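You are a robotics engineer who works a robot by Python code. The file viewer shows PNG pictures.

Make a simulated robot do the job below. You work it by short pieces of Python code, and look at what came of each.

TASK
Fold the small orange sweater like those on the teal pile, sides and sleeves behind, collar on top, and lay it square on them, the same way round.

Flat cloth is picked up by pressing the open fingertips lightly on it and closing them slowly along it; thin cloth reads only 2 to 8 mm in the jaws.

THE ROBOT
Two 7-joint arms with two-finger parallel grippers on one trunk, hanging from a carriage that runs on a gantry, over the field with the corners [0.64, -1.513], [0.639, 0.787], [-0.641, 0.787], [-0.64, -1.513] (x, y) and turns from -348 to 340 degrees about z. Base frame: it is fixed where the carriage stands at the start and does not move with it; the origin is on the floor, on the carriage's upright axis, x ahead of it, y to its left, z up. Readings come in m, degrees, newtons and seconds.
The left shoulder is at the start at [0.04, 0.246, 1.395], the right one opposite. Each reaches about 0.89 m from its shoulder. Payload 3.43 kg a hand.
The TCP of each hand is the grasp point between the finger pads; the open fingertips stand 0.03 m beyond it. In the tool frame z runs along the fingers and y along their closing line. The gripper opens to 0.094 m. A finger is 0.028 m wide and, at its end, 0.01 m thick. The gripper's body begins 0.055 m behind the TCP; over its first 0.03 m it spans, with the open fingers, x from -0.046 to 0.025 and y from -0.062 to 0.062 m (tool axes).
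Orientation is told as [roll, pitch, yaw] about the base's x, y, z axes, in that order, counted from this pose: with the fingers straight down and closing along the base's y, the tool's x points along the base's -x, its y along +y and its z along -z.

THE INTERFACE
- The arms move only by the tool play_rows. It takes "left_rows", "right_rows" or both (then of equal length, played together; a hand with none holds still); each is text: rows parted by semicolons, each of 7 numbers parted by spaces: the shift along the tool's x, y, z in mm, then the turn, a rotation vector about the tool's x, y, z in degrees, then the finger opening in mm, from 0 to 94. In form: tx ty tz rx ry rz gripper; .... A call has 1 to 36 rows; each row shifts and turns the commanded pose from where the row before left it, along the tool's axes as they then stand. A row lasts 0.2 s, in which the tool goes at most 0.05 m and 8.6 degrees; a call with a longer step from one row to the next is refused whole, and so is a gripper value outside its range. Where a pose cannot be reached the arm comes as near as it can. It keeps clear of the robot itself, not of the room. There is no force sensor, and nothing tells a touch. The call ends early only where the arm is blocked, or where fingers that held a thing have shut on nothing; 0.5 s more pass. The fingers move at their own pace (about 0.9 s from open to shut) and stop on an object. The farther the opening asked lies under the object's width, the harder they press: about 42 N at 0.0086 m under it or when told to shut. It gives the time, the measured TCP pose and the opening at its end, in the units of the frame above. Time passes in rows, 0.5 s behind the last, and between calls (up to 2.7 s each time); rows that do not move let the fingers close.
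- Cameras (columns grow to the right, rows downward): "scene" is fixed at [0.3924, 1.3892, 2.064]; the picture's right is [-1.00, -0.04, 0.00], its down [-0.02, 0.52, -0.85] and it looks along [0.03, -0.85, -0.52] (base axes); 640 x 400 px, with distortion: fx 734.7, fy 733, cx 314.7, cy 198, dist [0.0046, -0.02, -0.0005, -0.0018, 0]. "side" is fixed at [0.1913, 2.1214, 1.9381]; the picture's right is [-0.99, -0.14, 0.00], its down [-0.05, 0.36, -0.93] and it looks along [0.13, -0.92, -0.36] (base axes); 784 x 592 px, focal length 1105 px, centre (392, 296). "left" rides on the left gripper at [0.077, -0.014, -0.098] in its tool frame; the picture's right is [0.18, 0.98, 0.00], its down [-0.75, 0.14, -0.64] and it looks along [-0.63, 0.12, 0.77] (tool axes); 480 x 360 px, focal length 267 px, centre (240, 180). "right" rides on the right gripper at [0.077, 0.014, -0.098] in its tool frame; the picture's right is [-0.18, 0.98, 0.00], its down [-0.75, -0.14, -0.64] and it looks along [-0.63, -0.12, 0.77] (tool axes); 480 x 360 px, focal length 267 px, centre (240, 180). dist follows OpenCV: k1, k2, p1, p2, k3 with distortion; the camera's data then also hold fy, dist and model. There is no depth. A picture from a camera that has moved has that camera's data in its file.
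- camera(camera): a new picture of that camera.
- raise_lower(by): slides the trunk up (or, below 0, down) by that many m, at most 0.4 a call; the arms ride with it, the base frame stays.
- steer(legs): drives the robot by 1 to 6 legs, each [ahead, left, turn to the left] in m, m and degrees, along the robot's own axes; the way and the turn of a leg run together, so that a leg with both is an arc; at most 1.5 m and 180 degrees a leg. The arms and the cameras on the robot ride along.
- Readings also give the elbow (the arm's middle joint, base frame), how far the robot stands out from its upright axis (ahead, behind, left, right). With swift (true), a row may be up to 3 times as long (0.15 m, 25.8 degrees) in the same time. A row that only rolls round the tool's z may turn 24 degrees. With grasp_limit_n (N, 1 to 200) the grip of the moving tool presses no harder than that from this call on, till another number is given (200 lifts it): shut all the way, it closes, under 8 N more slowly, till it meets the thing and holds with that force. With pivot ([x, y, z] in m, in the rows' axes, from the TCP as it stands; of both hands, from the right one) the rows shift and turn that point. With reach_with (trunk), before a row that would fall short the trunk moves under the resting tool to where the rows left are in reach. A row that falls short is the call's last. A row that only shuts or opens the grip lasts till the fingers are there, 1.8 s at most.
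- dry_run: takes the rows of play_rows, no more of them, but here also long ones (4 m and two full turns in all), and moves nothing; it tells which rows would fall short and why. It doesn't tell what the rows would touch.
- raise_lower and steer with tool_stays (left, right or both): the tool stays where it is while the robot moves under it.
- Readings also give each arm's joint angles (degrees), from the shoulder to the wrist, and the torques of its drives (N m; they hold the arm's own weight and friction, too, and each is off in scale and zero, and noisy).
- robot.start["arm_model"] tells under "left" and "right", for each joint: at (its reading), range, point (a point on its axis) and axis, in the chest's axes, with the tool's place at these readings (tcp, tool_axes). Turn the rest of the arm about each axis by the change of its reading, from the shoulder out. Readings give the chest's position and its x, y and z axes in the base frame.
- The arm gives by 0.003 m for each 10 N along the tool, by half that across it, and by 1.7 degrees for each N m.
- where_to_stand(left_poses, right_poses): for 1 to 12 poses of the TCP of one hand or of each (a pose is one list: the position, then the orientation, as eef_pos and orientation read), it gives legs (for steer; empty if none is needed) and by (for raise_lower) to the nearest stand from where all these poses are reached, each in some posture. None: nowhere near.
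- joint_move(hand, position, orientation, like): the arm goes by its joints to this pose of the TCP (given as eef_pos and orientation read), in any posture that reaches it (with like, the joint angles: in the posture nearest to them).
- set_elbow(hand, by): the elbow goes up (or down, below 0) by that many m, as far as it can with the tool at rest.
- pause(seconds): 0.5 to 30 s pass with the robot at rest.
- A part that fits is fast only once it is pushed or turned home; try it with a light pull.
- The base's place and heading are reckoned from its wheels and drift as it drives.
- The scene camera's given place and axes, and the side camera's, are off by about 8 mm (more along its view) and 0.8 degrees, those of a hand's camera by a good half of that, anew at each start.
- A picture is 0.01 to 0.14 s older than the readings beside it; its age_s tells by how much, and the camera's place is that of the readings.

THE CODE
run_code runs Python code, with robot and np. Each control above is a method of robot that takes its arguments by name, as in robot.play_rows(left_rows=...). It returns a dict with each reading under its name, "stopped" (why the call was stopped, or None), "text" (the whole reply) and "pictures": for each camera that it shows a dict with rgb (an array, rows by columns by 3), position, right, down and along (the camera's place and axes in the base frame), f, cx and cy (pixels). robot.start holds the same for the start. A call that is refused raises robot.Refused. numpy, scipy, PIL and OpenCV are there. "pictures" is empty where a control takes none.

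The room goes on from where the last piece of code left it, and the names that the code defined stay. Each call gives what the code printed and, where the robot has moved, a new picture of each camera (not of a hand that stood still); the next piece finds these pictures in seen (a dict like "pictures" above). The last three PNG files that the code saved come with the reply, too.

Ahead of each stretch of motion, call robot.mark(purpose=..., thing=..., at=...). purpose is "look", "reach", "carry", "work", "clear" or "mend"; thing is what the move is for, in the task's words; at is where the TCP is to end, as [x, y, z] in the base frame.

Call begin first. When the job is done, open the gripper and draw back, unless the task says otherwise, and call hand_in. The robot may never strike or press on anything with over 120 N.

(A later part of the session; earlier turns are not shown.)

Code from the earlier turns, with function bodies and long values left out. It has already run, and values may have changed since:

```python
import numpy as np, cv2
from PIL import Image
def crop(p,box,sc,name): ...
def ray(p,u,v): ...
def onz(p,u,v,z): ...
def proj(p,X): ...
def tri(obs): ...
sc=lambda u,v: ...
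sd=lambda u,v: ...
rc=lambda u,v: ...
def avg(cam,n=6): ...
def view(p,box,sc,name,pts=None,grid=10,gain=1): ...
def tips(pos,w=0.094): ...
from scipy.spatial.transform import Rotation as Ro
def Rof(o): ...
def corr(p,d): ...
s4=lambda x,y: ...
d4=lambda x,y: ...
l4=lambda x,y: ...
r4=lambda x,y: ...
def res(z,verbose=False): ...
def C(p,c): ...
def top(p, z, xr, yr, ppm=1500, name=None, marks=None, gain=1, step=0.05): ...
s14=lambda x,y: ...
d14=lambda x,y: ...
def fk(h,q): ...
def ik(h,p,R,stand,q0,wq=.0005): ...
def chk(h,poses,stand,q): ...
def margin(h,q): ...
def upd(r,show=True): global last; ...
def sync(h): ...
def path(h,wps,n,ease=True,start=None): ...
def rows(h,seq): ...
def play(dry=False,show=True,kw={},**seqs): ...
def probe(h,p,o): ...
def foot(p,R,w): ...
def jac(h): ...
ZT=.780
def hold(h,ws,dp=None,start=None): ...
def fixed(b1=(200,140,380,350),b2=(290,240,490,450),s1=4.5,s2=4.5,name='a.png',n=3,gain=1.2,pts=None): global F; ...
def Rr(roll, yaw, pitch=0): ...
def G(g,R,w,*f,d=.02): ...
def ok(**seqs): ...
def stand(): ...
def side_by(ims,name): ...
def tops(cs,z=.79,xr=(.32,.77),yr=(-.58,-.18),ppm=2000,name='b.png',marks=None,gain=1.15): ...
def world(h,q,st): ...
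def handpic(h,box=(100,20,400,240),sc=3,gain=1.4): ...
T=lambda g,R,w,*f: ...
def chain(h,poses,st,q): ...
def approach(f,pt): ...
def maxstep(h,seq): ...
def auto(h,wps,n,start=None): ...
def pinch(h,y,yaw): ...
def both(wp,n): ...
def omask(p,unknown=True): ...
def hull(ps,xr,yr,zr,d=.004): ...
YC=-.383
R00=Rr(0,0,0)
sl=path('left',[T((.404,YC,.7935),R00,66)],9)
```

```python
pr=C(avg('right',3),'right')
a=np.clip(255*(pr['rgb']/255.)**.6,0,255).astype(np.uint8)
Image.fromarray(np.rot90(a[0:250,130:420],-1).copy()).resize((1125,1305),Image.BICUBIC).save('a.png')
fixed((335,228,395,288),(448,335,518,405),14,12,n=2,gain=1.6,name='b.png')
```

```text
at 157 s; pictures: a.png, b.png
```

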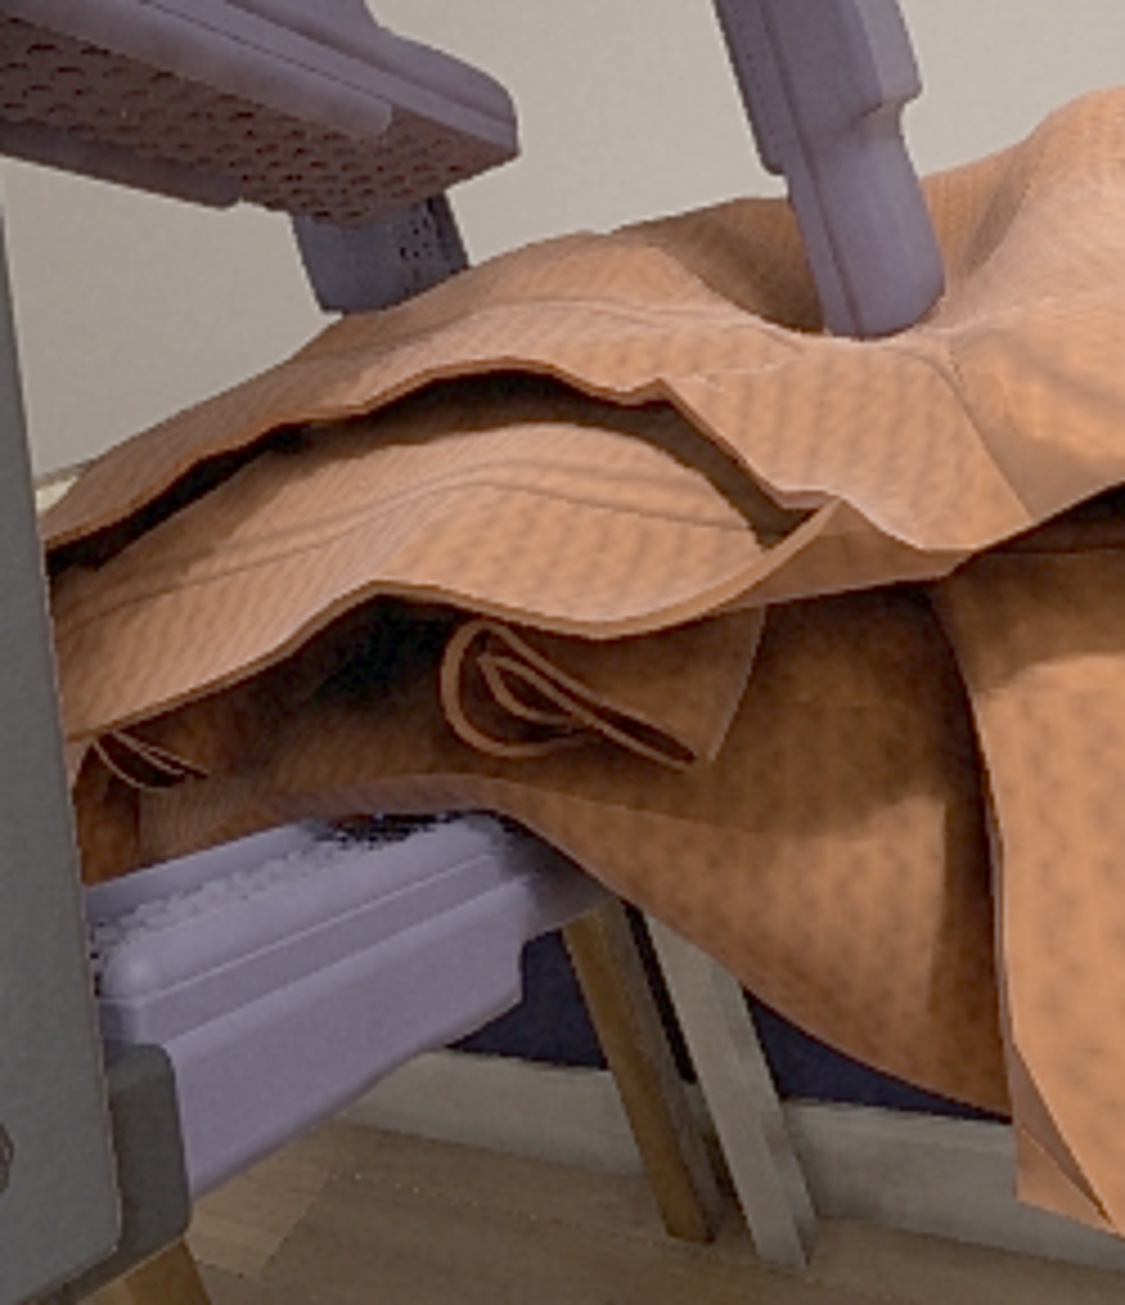

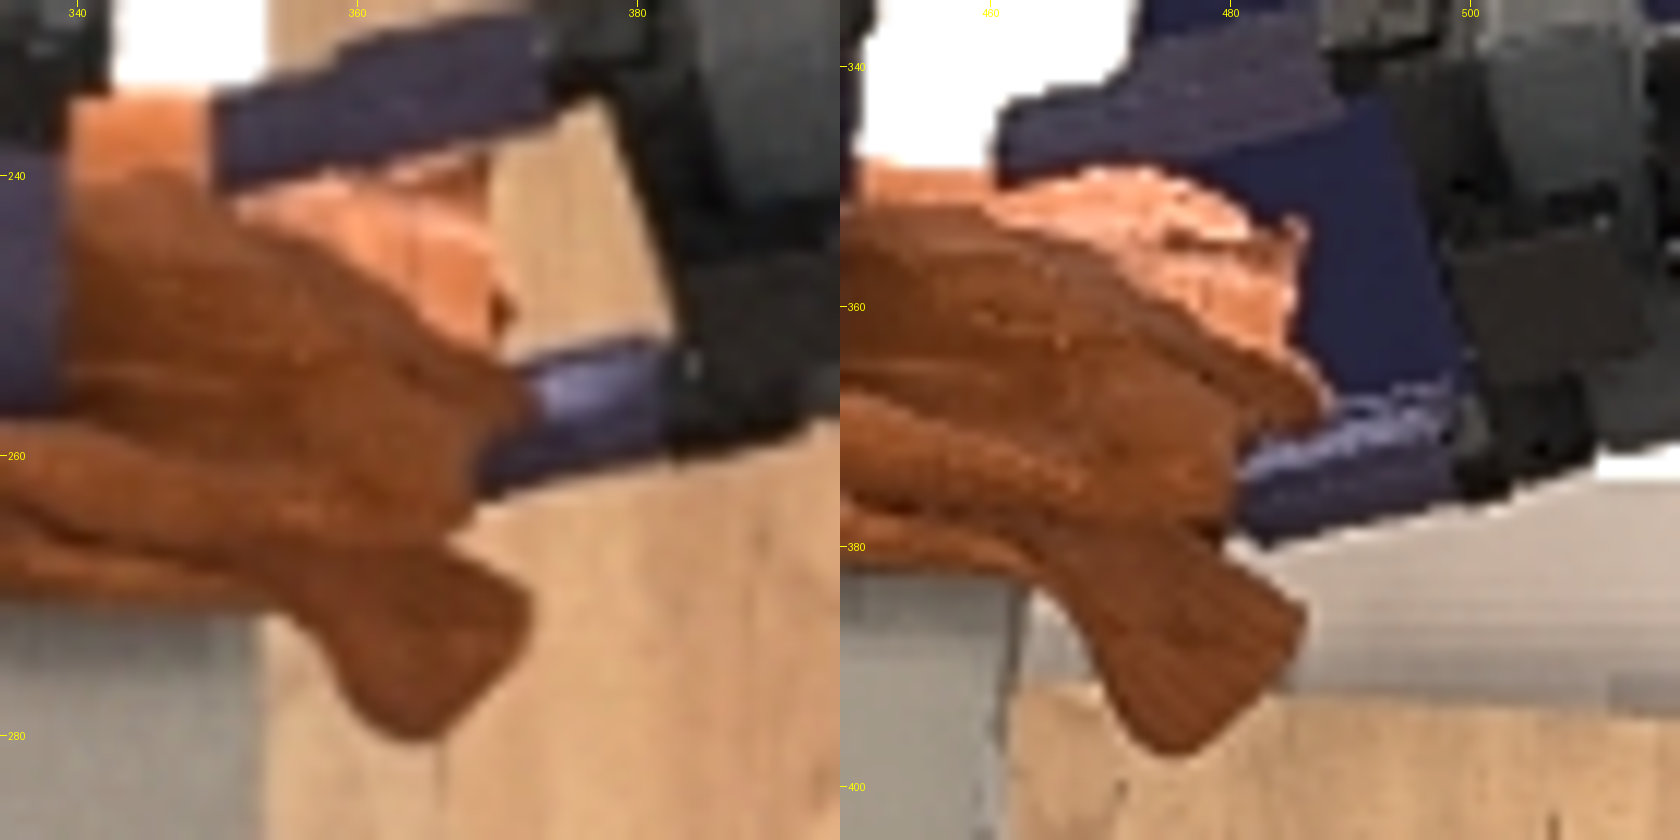

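```python
robot.mark(purpose='mend',thing="slide the folded sweater back from the table's edge",at=[.515,YC,.8235])
sl=path('left',[T((.515,YC,.7935),R00,66)],13)
if ok(left=sl):
    play(left=sl)
    fixed((250,190,410,300),(340,300,520,410),5,5,n=1)
    side_by([handpic('left',(0,0,480,250),1.9,1.2),handpic('right',(0,0,480,250),1.9,1.5)],'b.png')
```

```text
left [0.5143, -0.3833, 0.8244] [0.1, -0.1, -0.2] w 0.0655 q [12.2, -8.6, -32.1, 70.5, 9.2, -85.2, 24.3] tq [9.99, -5.19, 1.61, 7.76, -0.08, 0.36, 0.07] elb [0.211, -0.196, 1.075]
right [0.3171, -0.3828, 0.8058] [-72.0, 0.2, 89.8] w 0.0752 q [40.9, -9.6, -147.7, 76.8, -27.5, -110.0, 83.3] tq [7.95, -5.44, 4.78, 2.1, 0.06, -0.89, -0.03] elb [0.309, -0.549, 1.127]
t 160.7 stopped None [0.0727, -0.3718, -0.7] [0.0732, -0.3735, 1.3947]
left off mm [-0.7 -0.3  0.9] deg 0.2
at 161 s; pictures: scene, left, side, a.png, b.png
```

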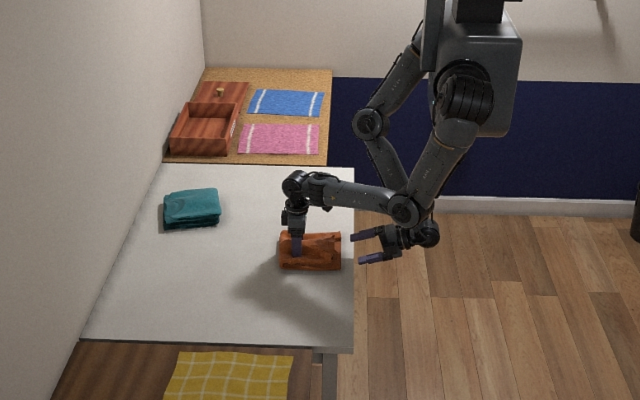

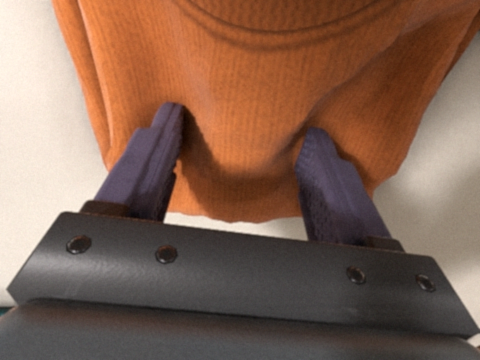

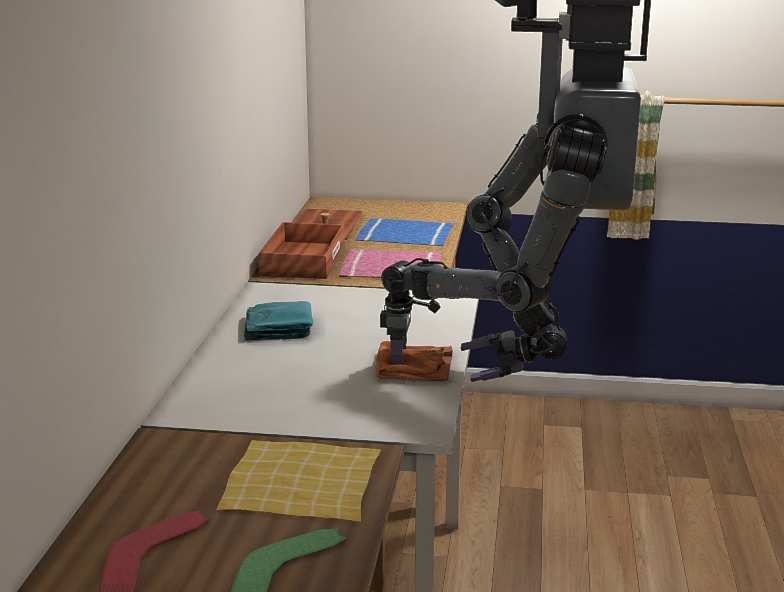

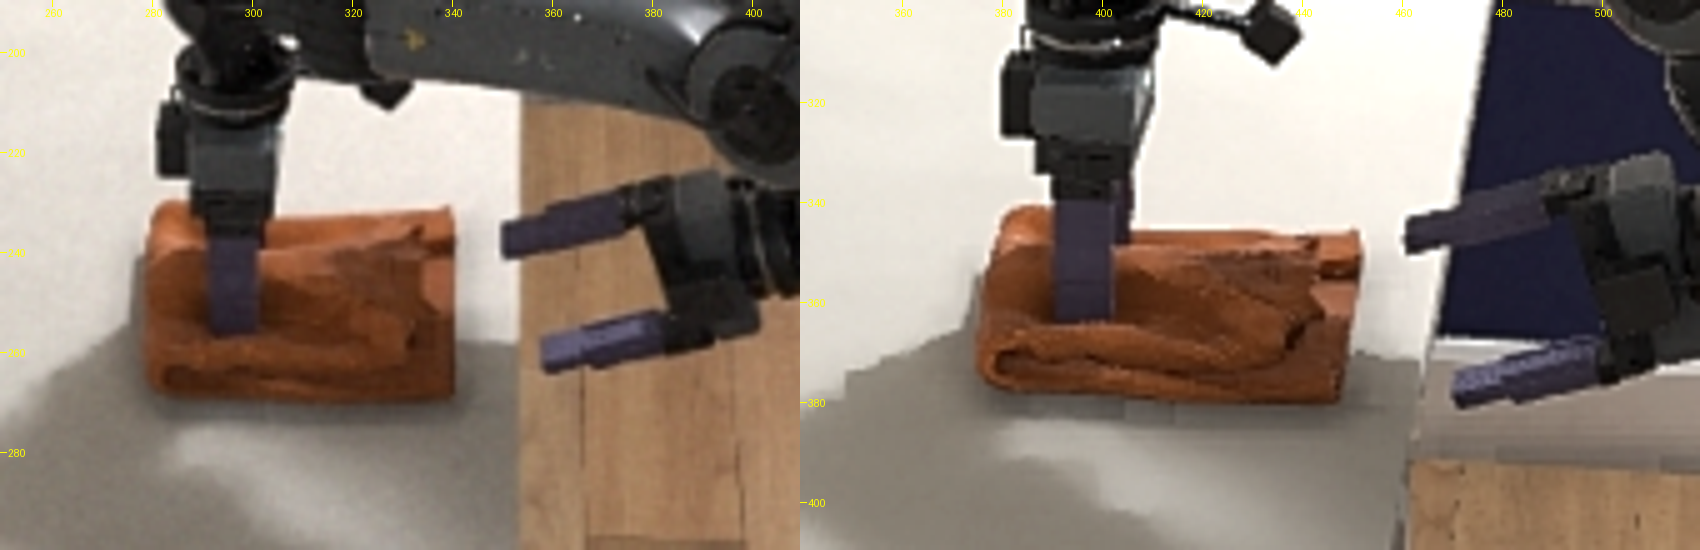

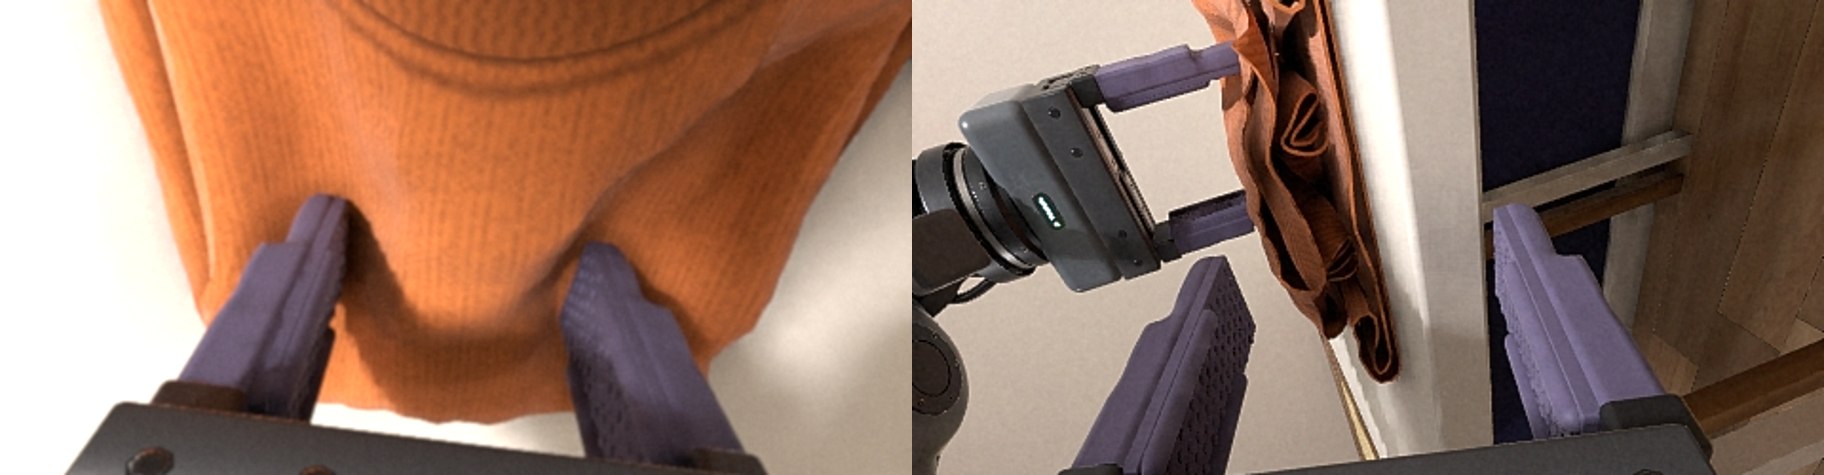

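```python
robot.mark(purpose='work',thing="turn the folded sweater so that its collar points like the pile's",at=[.49,-.374,.8225])
s1=auto('left',[T((.525,-.378,.7922),Rr(0,-25,0),66),T((.522,-.374,.7922),Rr(0,-80,0),66)],14)
s2=auto('left',[T((.49,-.374,.7922),Rr(0,-180,0),66)],17,start=s1[-1])
if ok(left=s1+s2):
    play(left=s1)
    fixed((250,190,410,320),(340,300,520,420),5,5,n=1)
    side_by([handpic('left',(0,0,480,250),1.9,1.2),handpic('right',(0,0,480,250),1.9,1.5)],'b.png')
```

```text
left [0.523, -0.3741, 0.8234] [0.2, 0.0, -80.1] w 0.0655 q [16.7, -5.2, -28.5, 67.3, -30.6, -83.4, -20.4] tq [10.11, -4.05, 2.0, 7.79, -0.13, 0.2, -0.01] elb [0.238, -0.174, 1.081]
right [0.3173, -0.3827, 0.8058] [-72.0, 0.2, 89.8] w 0.0752 q [40.9, -9.6, -147.7, 76.8, -27.5, -110.0, 83.3] tq [7.8, -5.39, 4.81, 2.08, 0.07, -0.9, -0.02] elb [0.309, -0.549, 1.127]
t 163.9 stopped None [0.0727, -0.3718, -0.7] [0.0732, -0.3734, 1.3947]
left off mm [ 1.  -0.1  1.2] deg 0.2
at 164 s; pictures: scene, left, side, a.png, b.png
```

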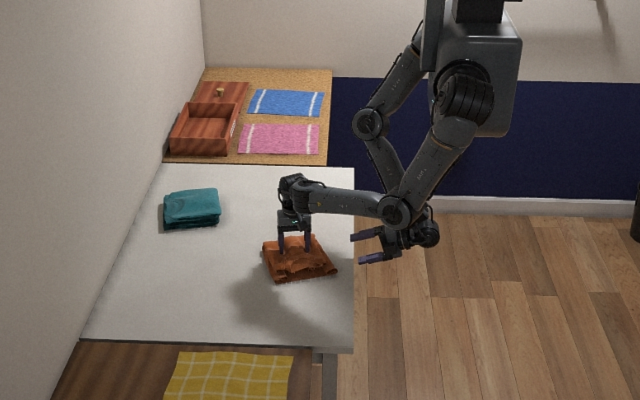

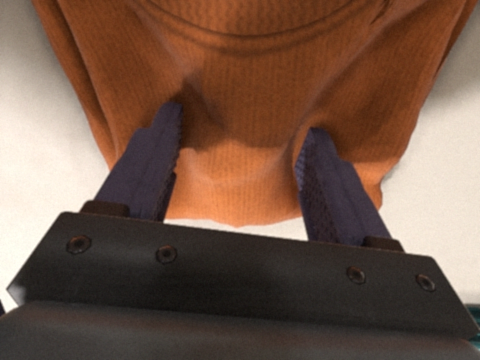

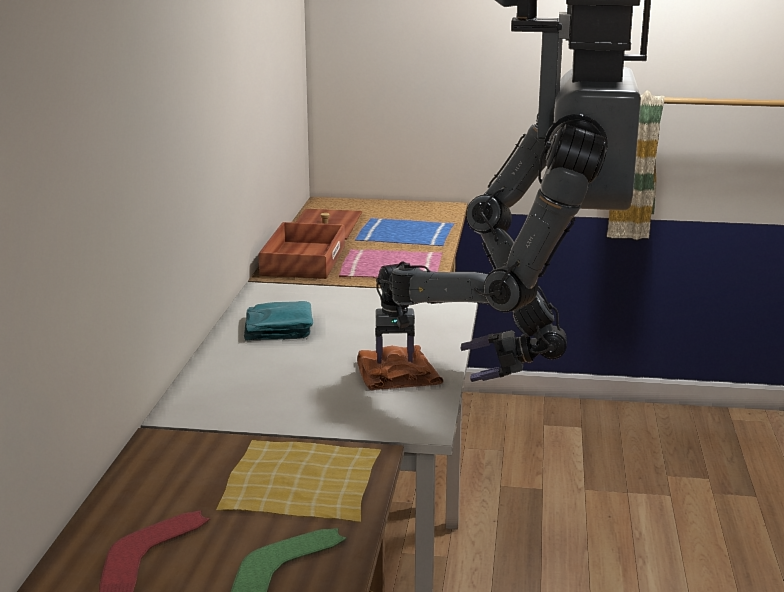

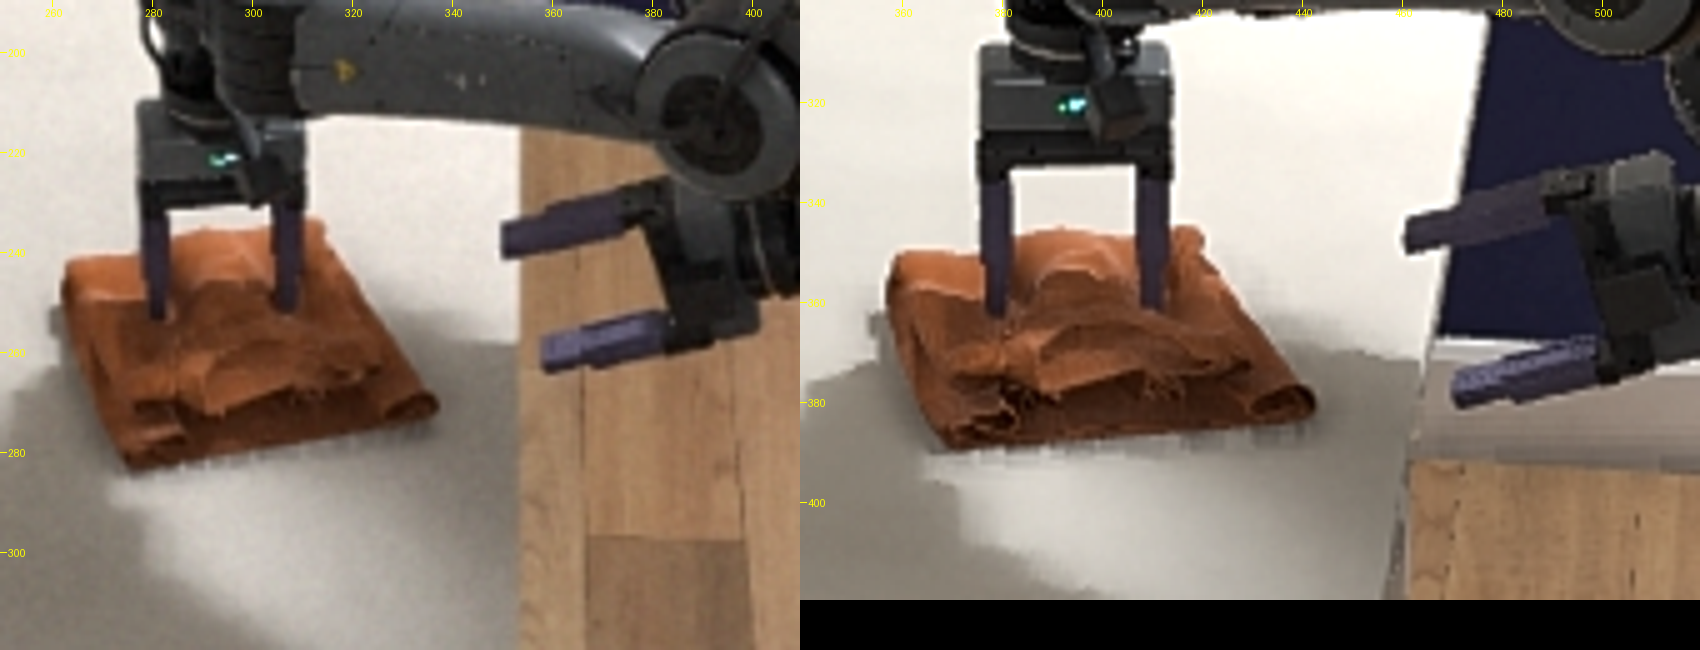

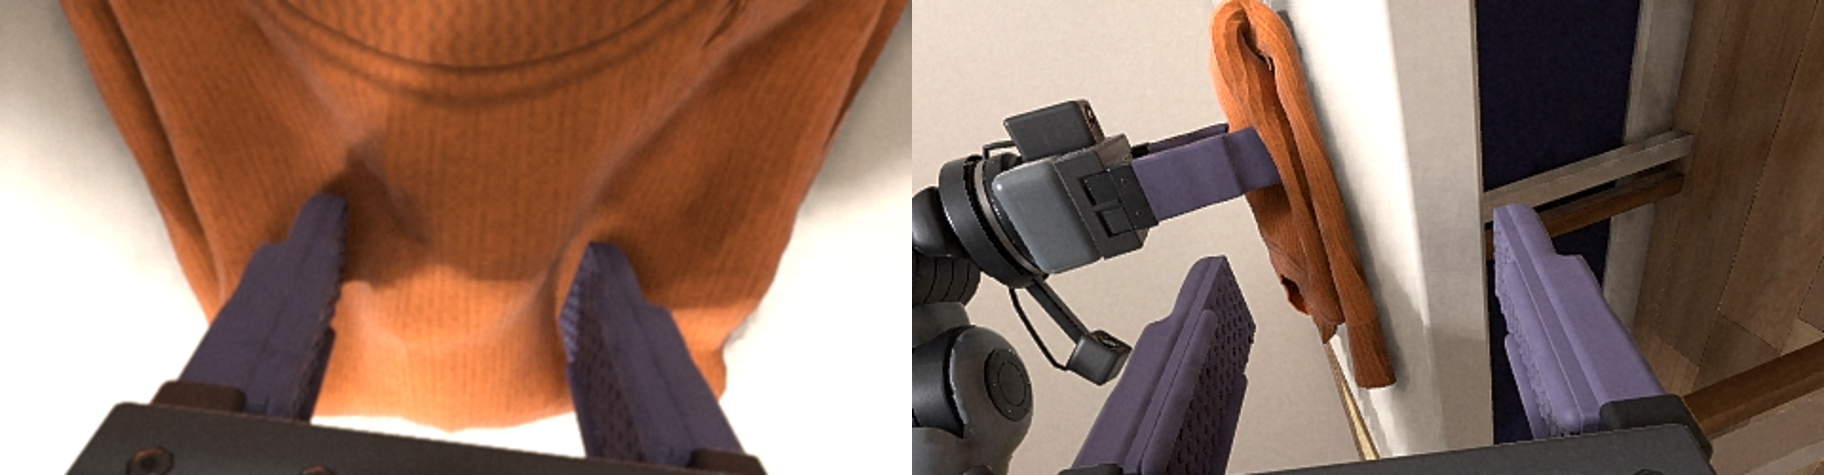

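```python
s2=auto('left',[T((.49,-.374,.7922),Rr(0,-187,0),66)],17)
if ok(left=s2):
    play(left=s2)
    fixed((240,190,400,320),(330,300,510,420),5,5,n=2)
    tops(['scene','left'],z=.79,xr=(.40,.68),yr=(-.52,-.24),ppm=3000,gain=1.3)
```

```text
left [0.4906, -0.3742, 0.8236] [0.1, 0.1, 172.9] w 0.0655 q [29.5, 2.5, -47.8, 62.9, -71.9, -65.7, -73.1] tq [10.14, -2.33, 4.48, 6.56, -0.17, 0.02, 0.04] elb [0.301, -0.138, 1.11]
right [0.3175, -0.3828, 0.8059] [-72.0, 0.2, 89.8] w 0.0752 q [40.9, -9.6, -147.7, 76.7, -27.7, -110.0, 83.4] tq [7.85, -5.34, 4.85, 2.06, 0.07, -0.91, -0.03] elb [0.308, -0.549, 1.127]
t 168.3 stopped None [0.0726, -0.3718, -0.7] [0.0734, -0.3735, 1.3951]
left off mm [ 0.6 -0.2  1.4] deg 0.2
at 170 s; pictures: scene, left, side, a.png, b.png
```

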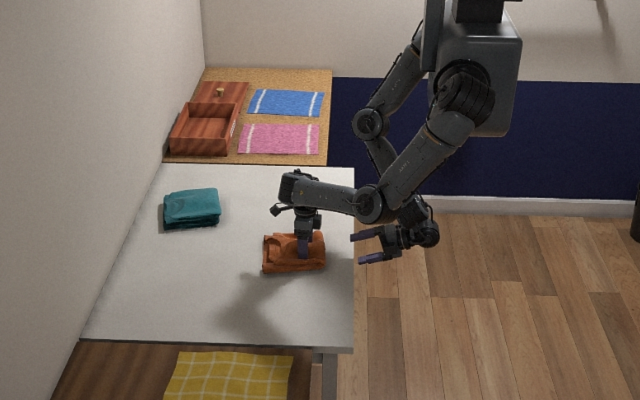

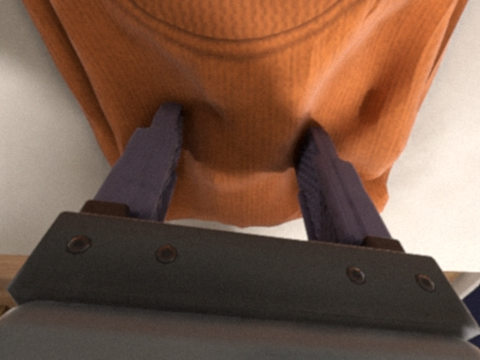

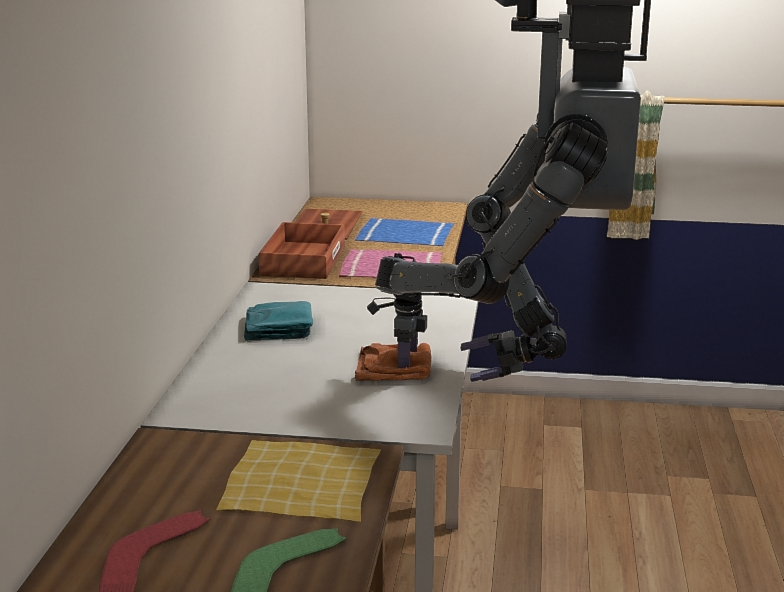

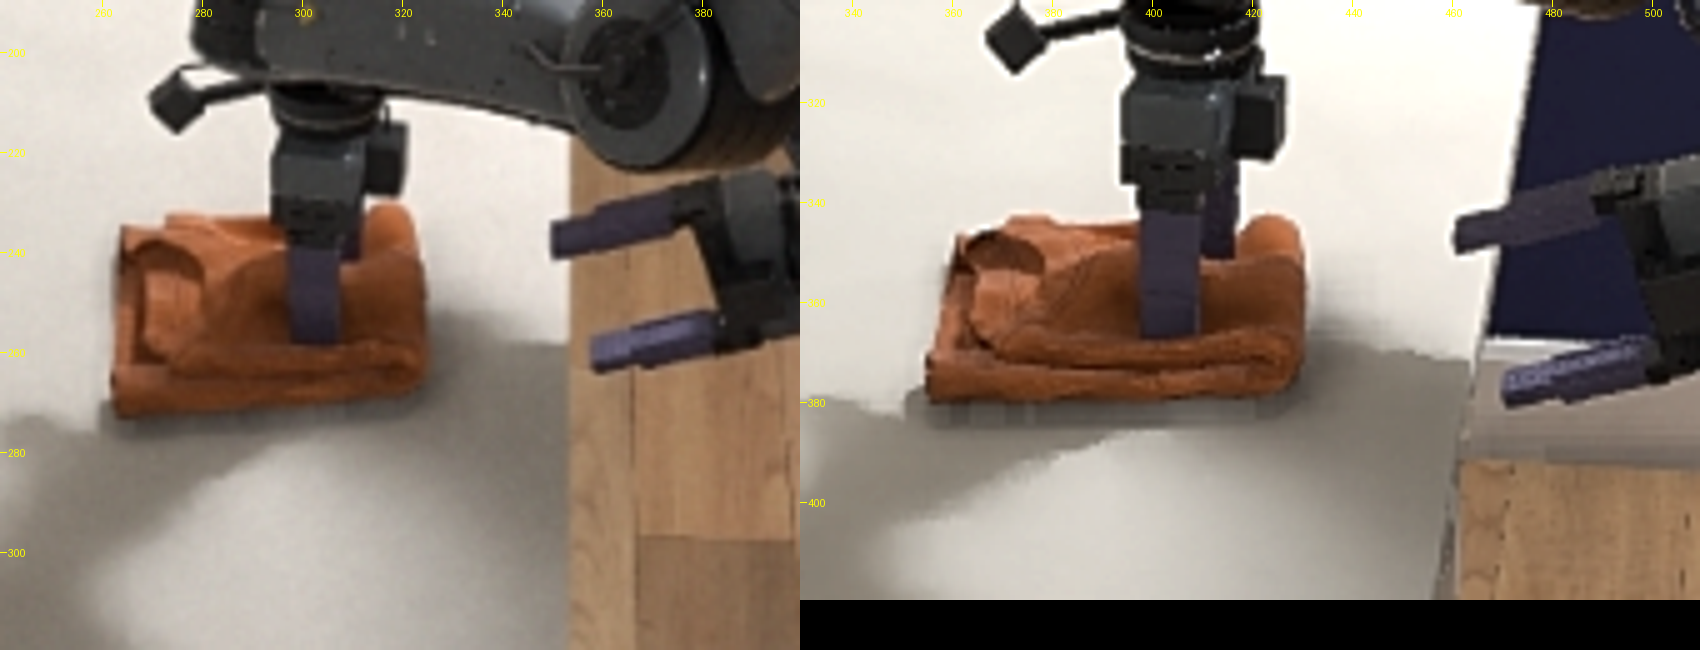

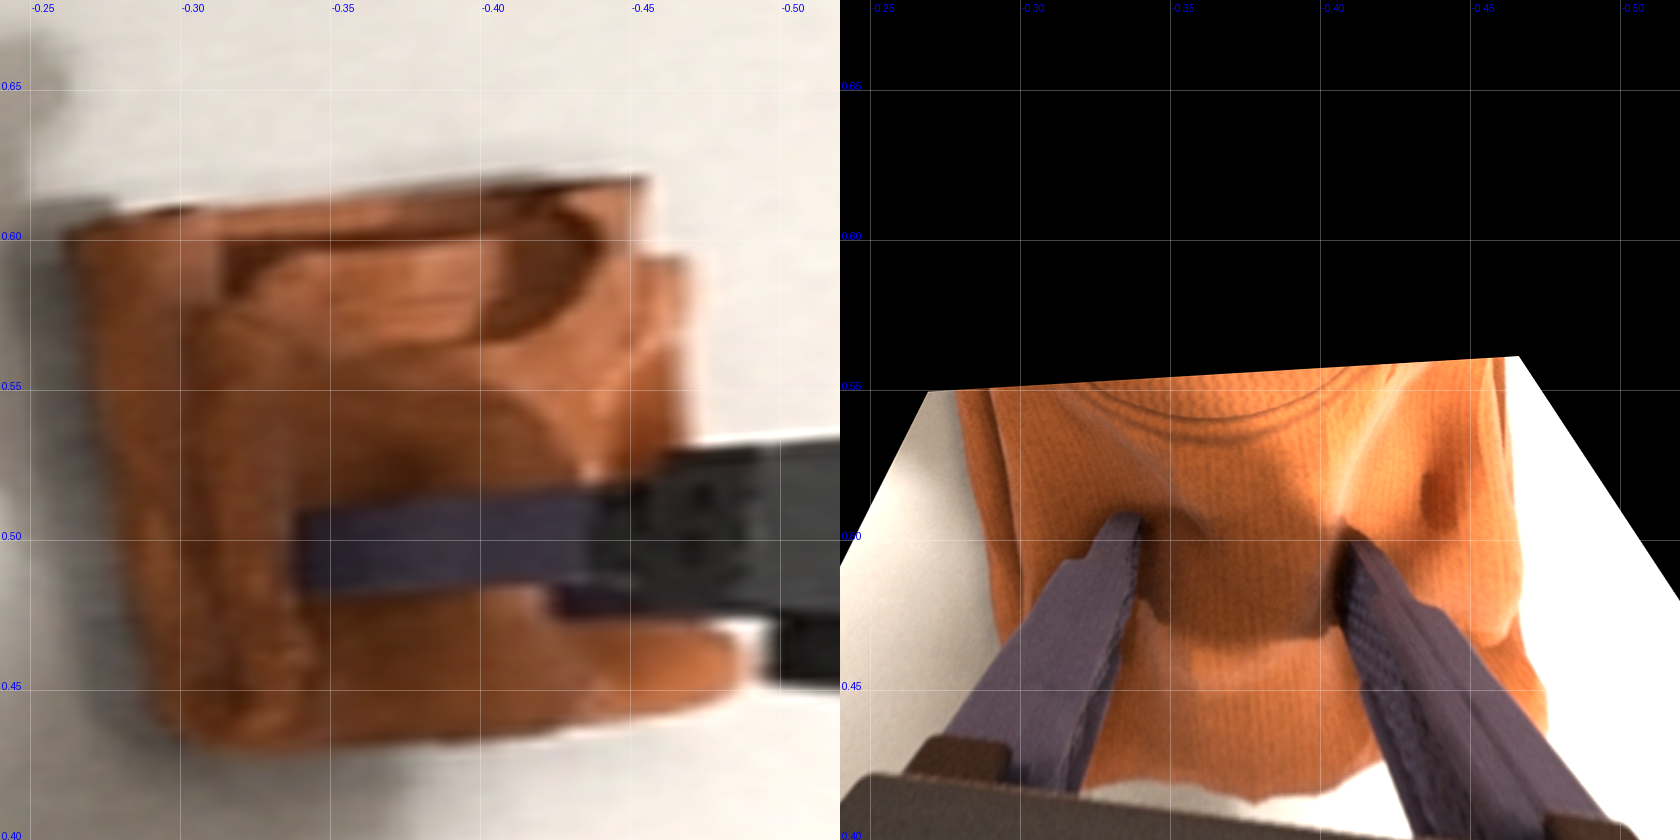

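```python
def Rz(a): return Ro.from_euler('z',a,degrees=True).as_matrix()
def side(h,c,phi,lat,z,th,w,cmd=None,fw=0,pitch=0):
    """pose with the inner fingertip edge at lateral distance lat from the point c (heading phi), height z, lean th, gap w (mm)"""
    s=1 if h=='left' else -1
    R=Rz(phi)@Ro.from_euler('y',pitch,degrees=True).as_matrix()@Rr(-s*th,180 if h=='left' else 0)
    I=np.array([c[0],c[1],z])+Rz(phi)@[fw,s*lat,0]
    u=Rz(phi)@Ro.from_euler('y',pitch,degrees=True).as_matrix()@[0,s*np.cos(np.radians(th)),-np.sin(np.radians(th))]
    return (I+u*w/2000-.03*R[:,2],R,w if cmd is None else cmd)
cg=(.545,-.373);PH=4
robot.mark(purpose='reach',thing="the folded sweater's two sides",at=[.545,-.373,.82])
wl=[((.492,-.372,.875),Rr(0,-187,0),66,.35),(*side('left',cg,PH,.058,.85,9,62),1)]
wr=[(*T((.335,-.41,.865),Rr(0,85,-55),70),.27),((.45,-.48,.915),Rr(0,45,-18),64,.65),(*side('right',cg,PH,.058,.85,9,62),1)]
sr=auto('right',wr,20);sl=auto('left',wl,14);print(len(sr))
def pinch2(h,c,phi,lat,start=None):
    s=path(h,[side(h,c,phi,lat,ZT+.010,8.5,62)],6,start=start)
    for w in(62,54,46,39,32,26,20,15):
        th=min(25,np.degrees(np.arcsin(10/(w+7.))));p,R,_=side(h,c,phi,lat,ZT+.0092,th,w);s.append(dict(p=p,R=R,w=w))
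    for k in range(3):
        p,R,_=side(h,c,phi,lat,ZT+.010,25,9);s.append(dict(p=p,R=R,w=0))
    return s
sl=sl+[sl[-1]]*(len(sr)-len(sl))
good=ok(left=sl,right=sr);print(good)
print(ok(left=sl[1::2]+[sl[-1]]+pinch2('left',cg,PH,.056,sl[-1]),right=sr[1::2]+[sr[-1]]+pinch2('right',cg,PH,.056,sr[-1])))
```

```text
29
True
True
at 171 s; pictures: scene, side
```

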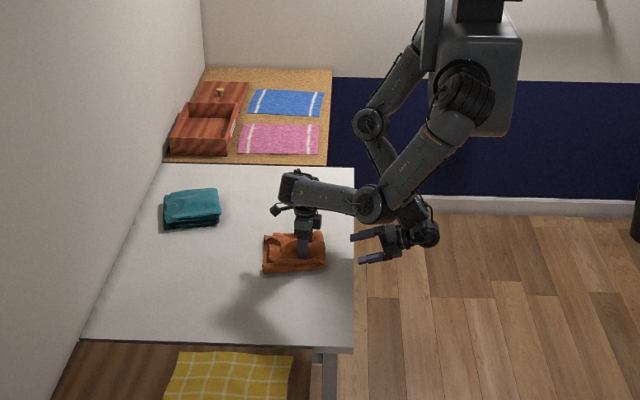

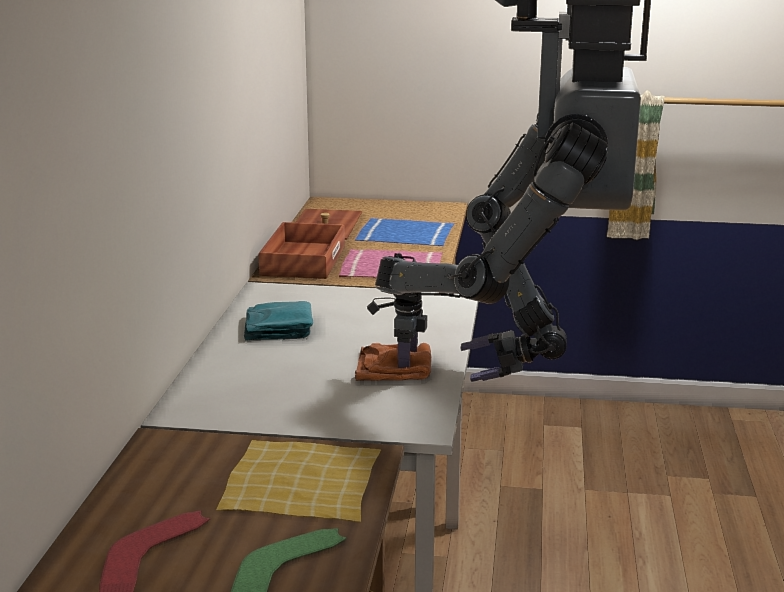

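```python
clear=True
for s in sr:
    pts=np.array(foot(s['p'],s['R'],s['w']/1000))
    bad=((pts[:,0]>.343)&(pts[:,2]<.787))|((pts[:,0]>.425)&(pts[:,2]<.832))
    if bad.any(): clear=False;print(pts[bad].round(3))
print(clear)
if clear:
    play(left=sl,right=sr)
    fixed((240,190,400,320),(330,300,510,420),5,5,n=1)
    mk=sum([foot(*side(h,cg,PH,.056,.79,8.5,62)[:2],.062) for h in('left','right')],[])
    H={c:C(avg(c,2),c) for c in('left','right')}
    side_by([top(H[c],.797,(.40,.66),(-.52,-.23),ppm=3000,gain=1.25,step=.02,marks=mk) for c in H],'b.png')
```

```text
True
left [0.5384, -0.2802, 0.8754] [9.1, 0.1, -176.1] w 0.0623 q [14.0, -8.9, 3.9, 77.2, -71.5, -90.5, -105.7] tq [11.14, -3.16, 1.04, 7.63, -0.1, 0.18, 0.08] elb [0.226, -0.179, 1.078]
right [0.551, -0.4667, 0.8745] [9.1, 0.1, 4.2] w 0.0633 q [10.0, -10.8, -3.4, 81.6, -20.2, -92.6, 20.7] tq [13.2, -4.39, -0.64, 7.08, -0.17, 0.15, -0.04] elb [0.2, -0.556, 1.073]
t 179.8 stopped None [0.0727, -0.3718, -0.7] [0.0732, -0.3735, 1.3953]
left off mm [-0.1 -0.3  0.6] deg 0.2
right off mm [-0.5 -0.6 -0.3] deg 0.2
at 180 s; pictures: scene, right, left, side, a.png, b.png
```

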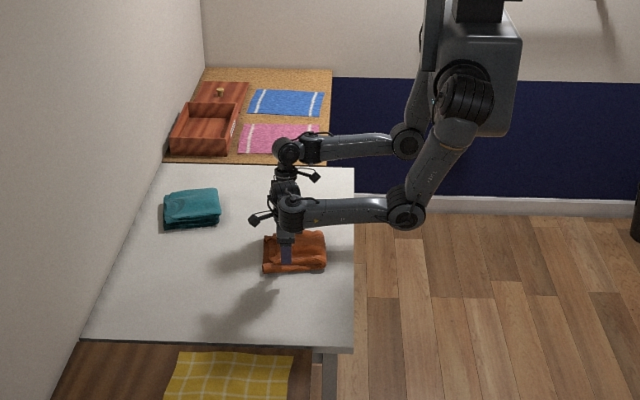

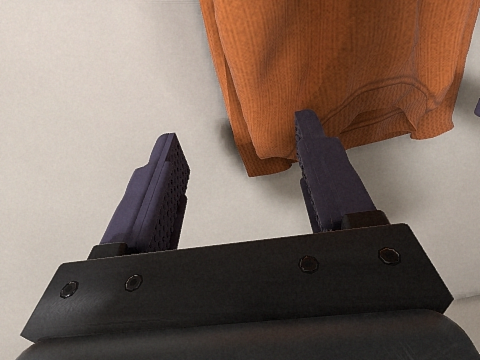

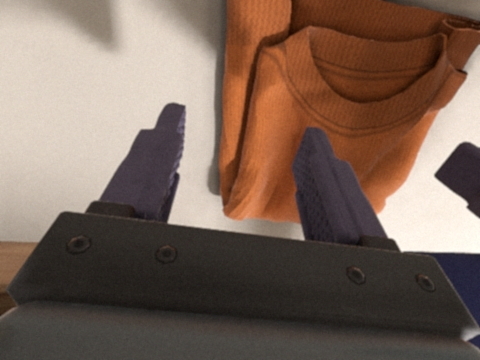

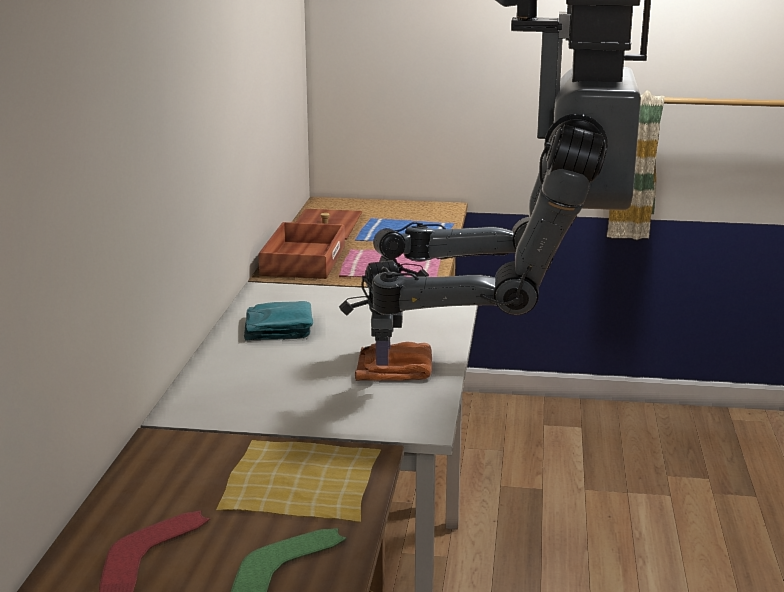

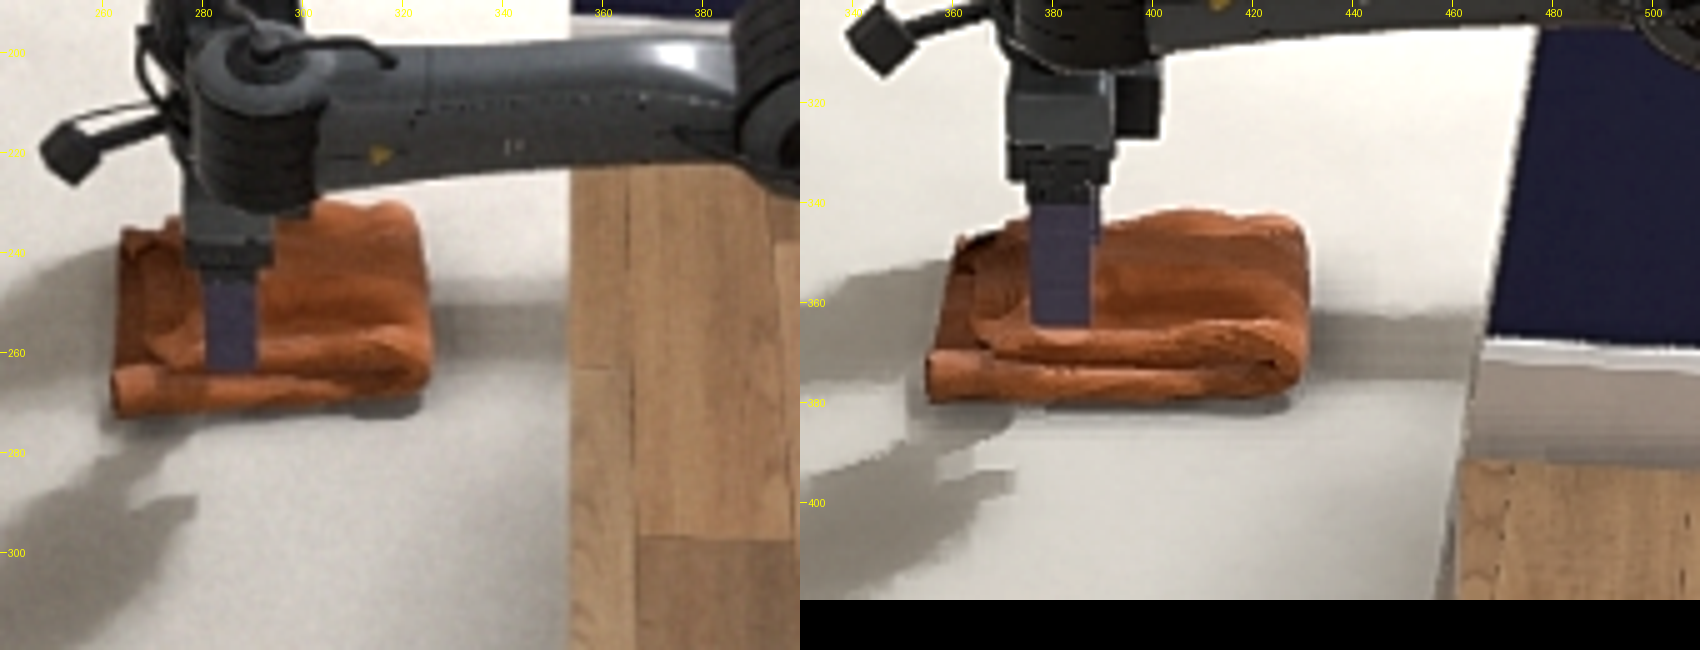

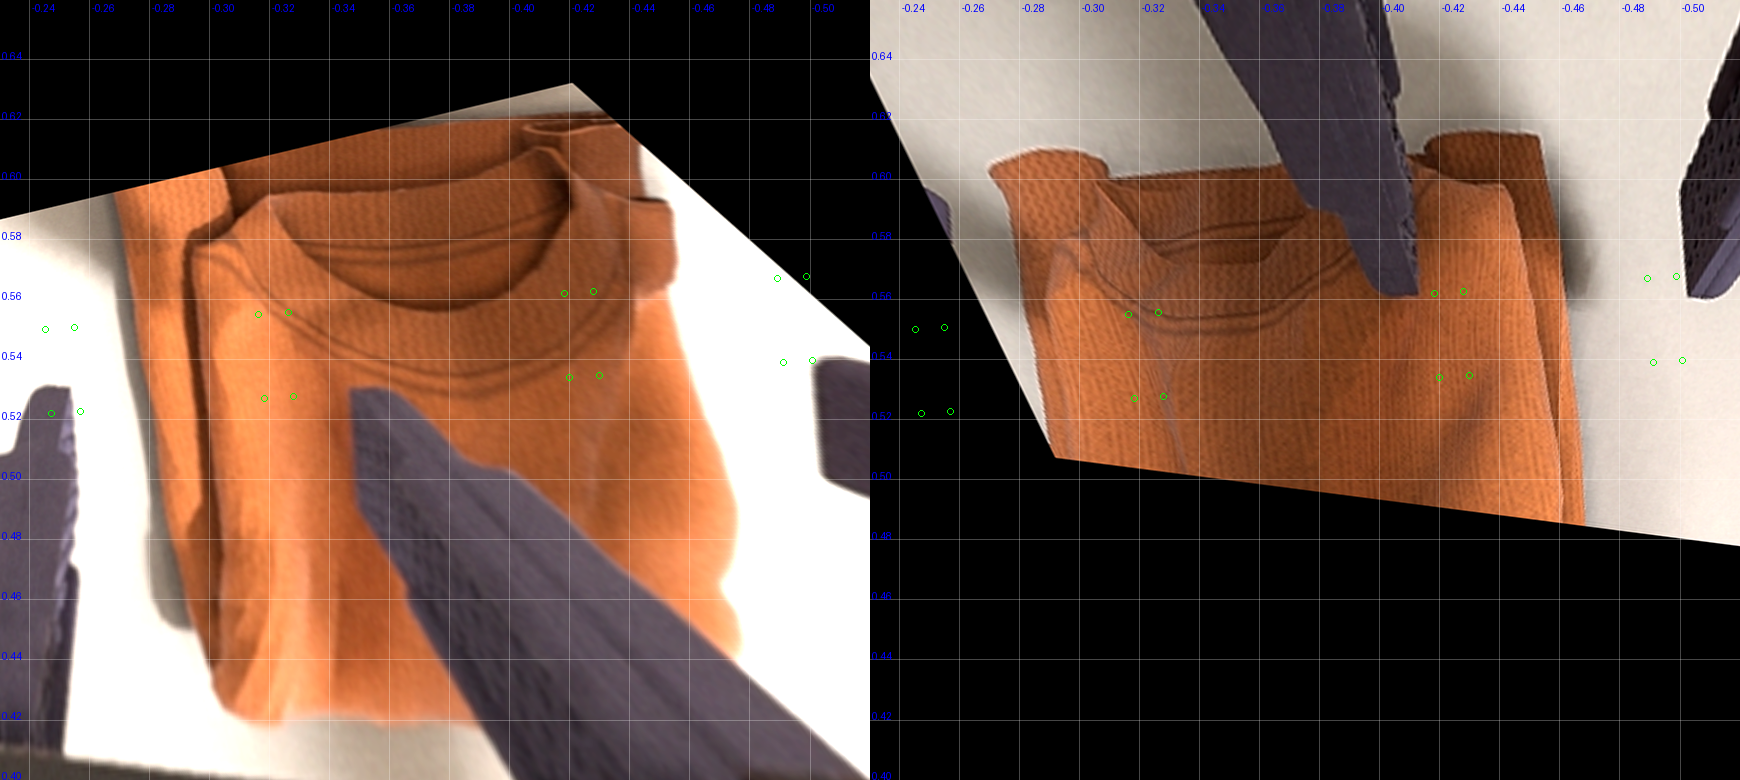

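```python
cg=(.545,-.373);PH=6;LAT=.053
sq={h:pinch2(h,cg,PH,LAT) for h in('left','right')}
if ok(**sq):
    play(**sq)
    fixed((240,190,400,320),(330,300,510,420),5,5,n=1)
    side_by([handpic('left',(0,0,480,250),1.9,1.2),handpic('right',(0,0,480,250),1.9,1.5)],'b.png')
```

```text
left [0.5382, -0.3043, 0.8161] [25.1, -0.1, -173.9] w 0.007 q [13.6, -0.6, -3.4, 66.7, -61.9, -61.5, -110.2] tq [10.55, -0.5, 2.57, 7.73, -0.06, 0.17, 0.08] elb [0.225, -0.134, 1.073]
right [0.5529, -0.442, 0.8166] [25.2, -0.2, 6.1] w 0.0066 q [18.9, -7.2, 6.4, 57.5, -59.0, -71.3, 46.9] tq [12.91, -1.3, 0.5, 4.03, -0.2, 0.01, -0.03] elb [0.25, -0.582, 1.087]
t 184.3 stopped None [0.0727, -0.3717, -0.7] [0.0734, -0.3735, 1.3953]
left off mm [ 0.5 -0.7  0.8] deg 0.2
right off mm [0.6 0.4 1.3] deg 0.3
at 186 s; pictures: scene, right, left, side, a.png, b.png
```

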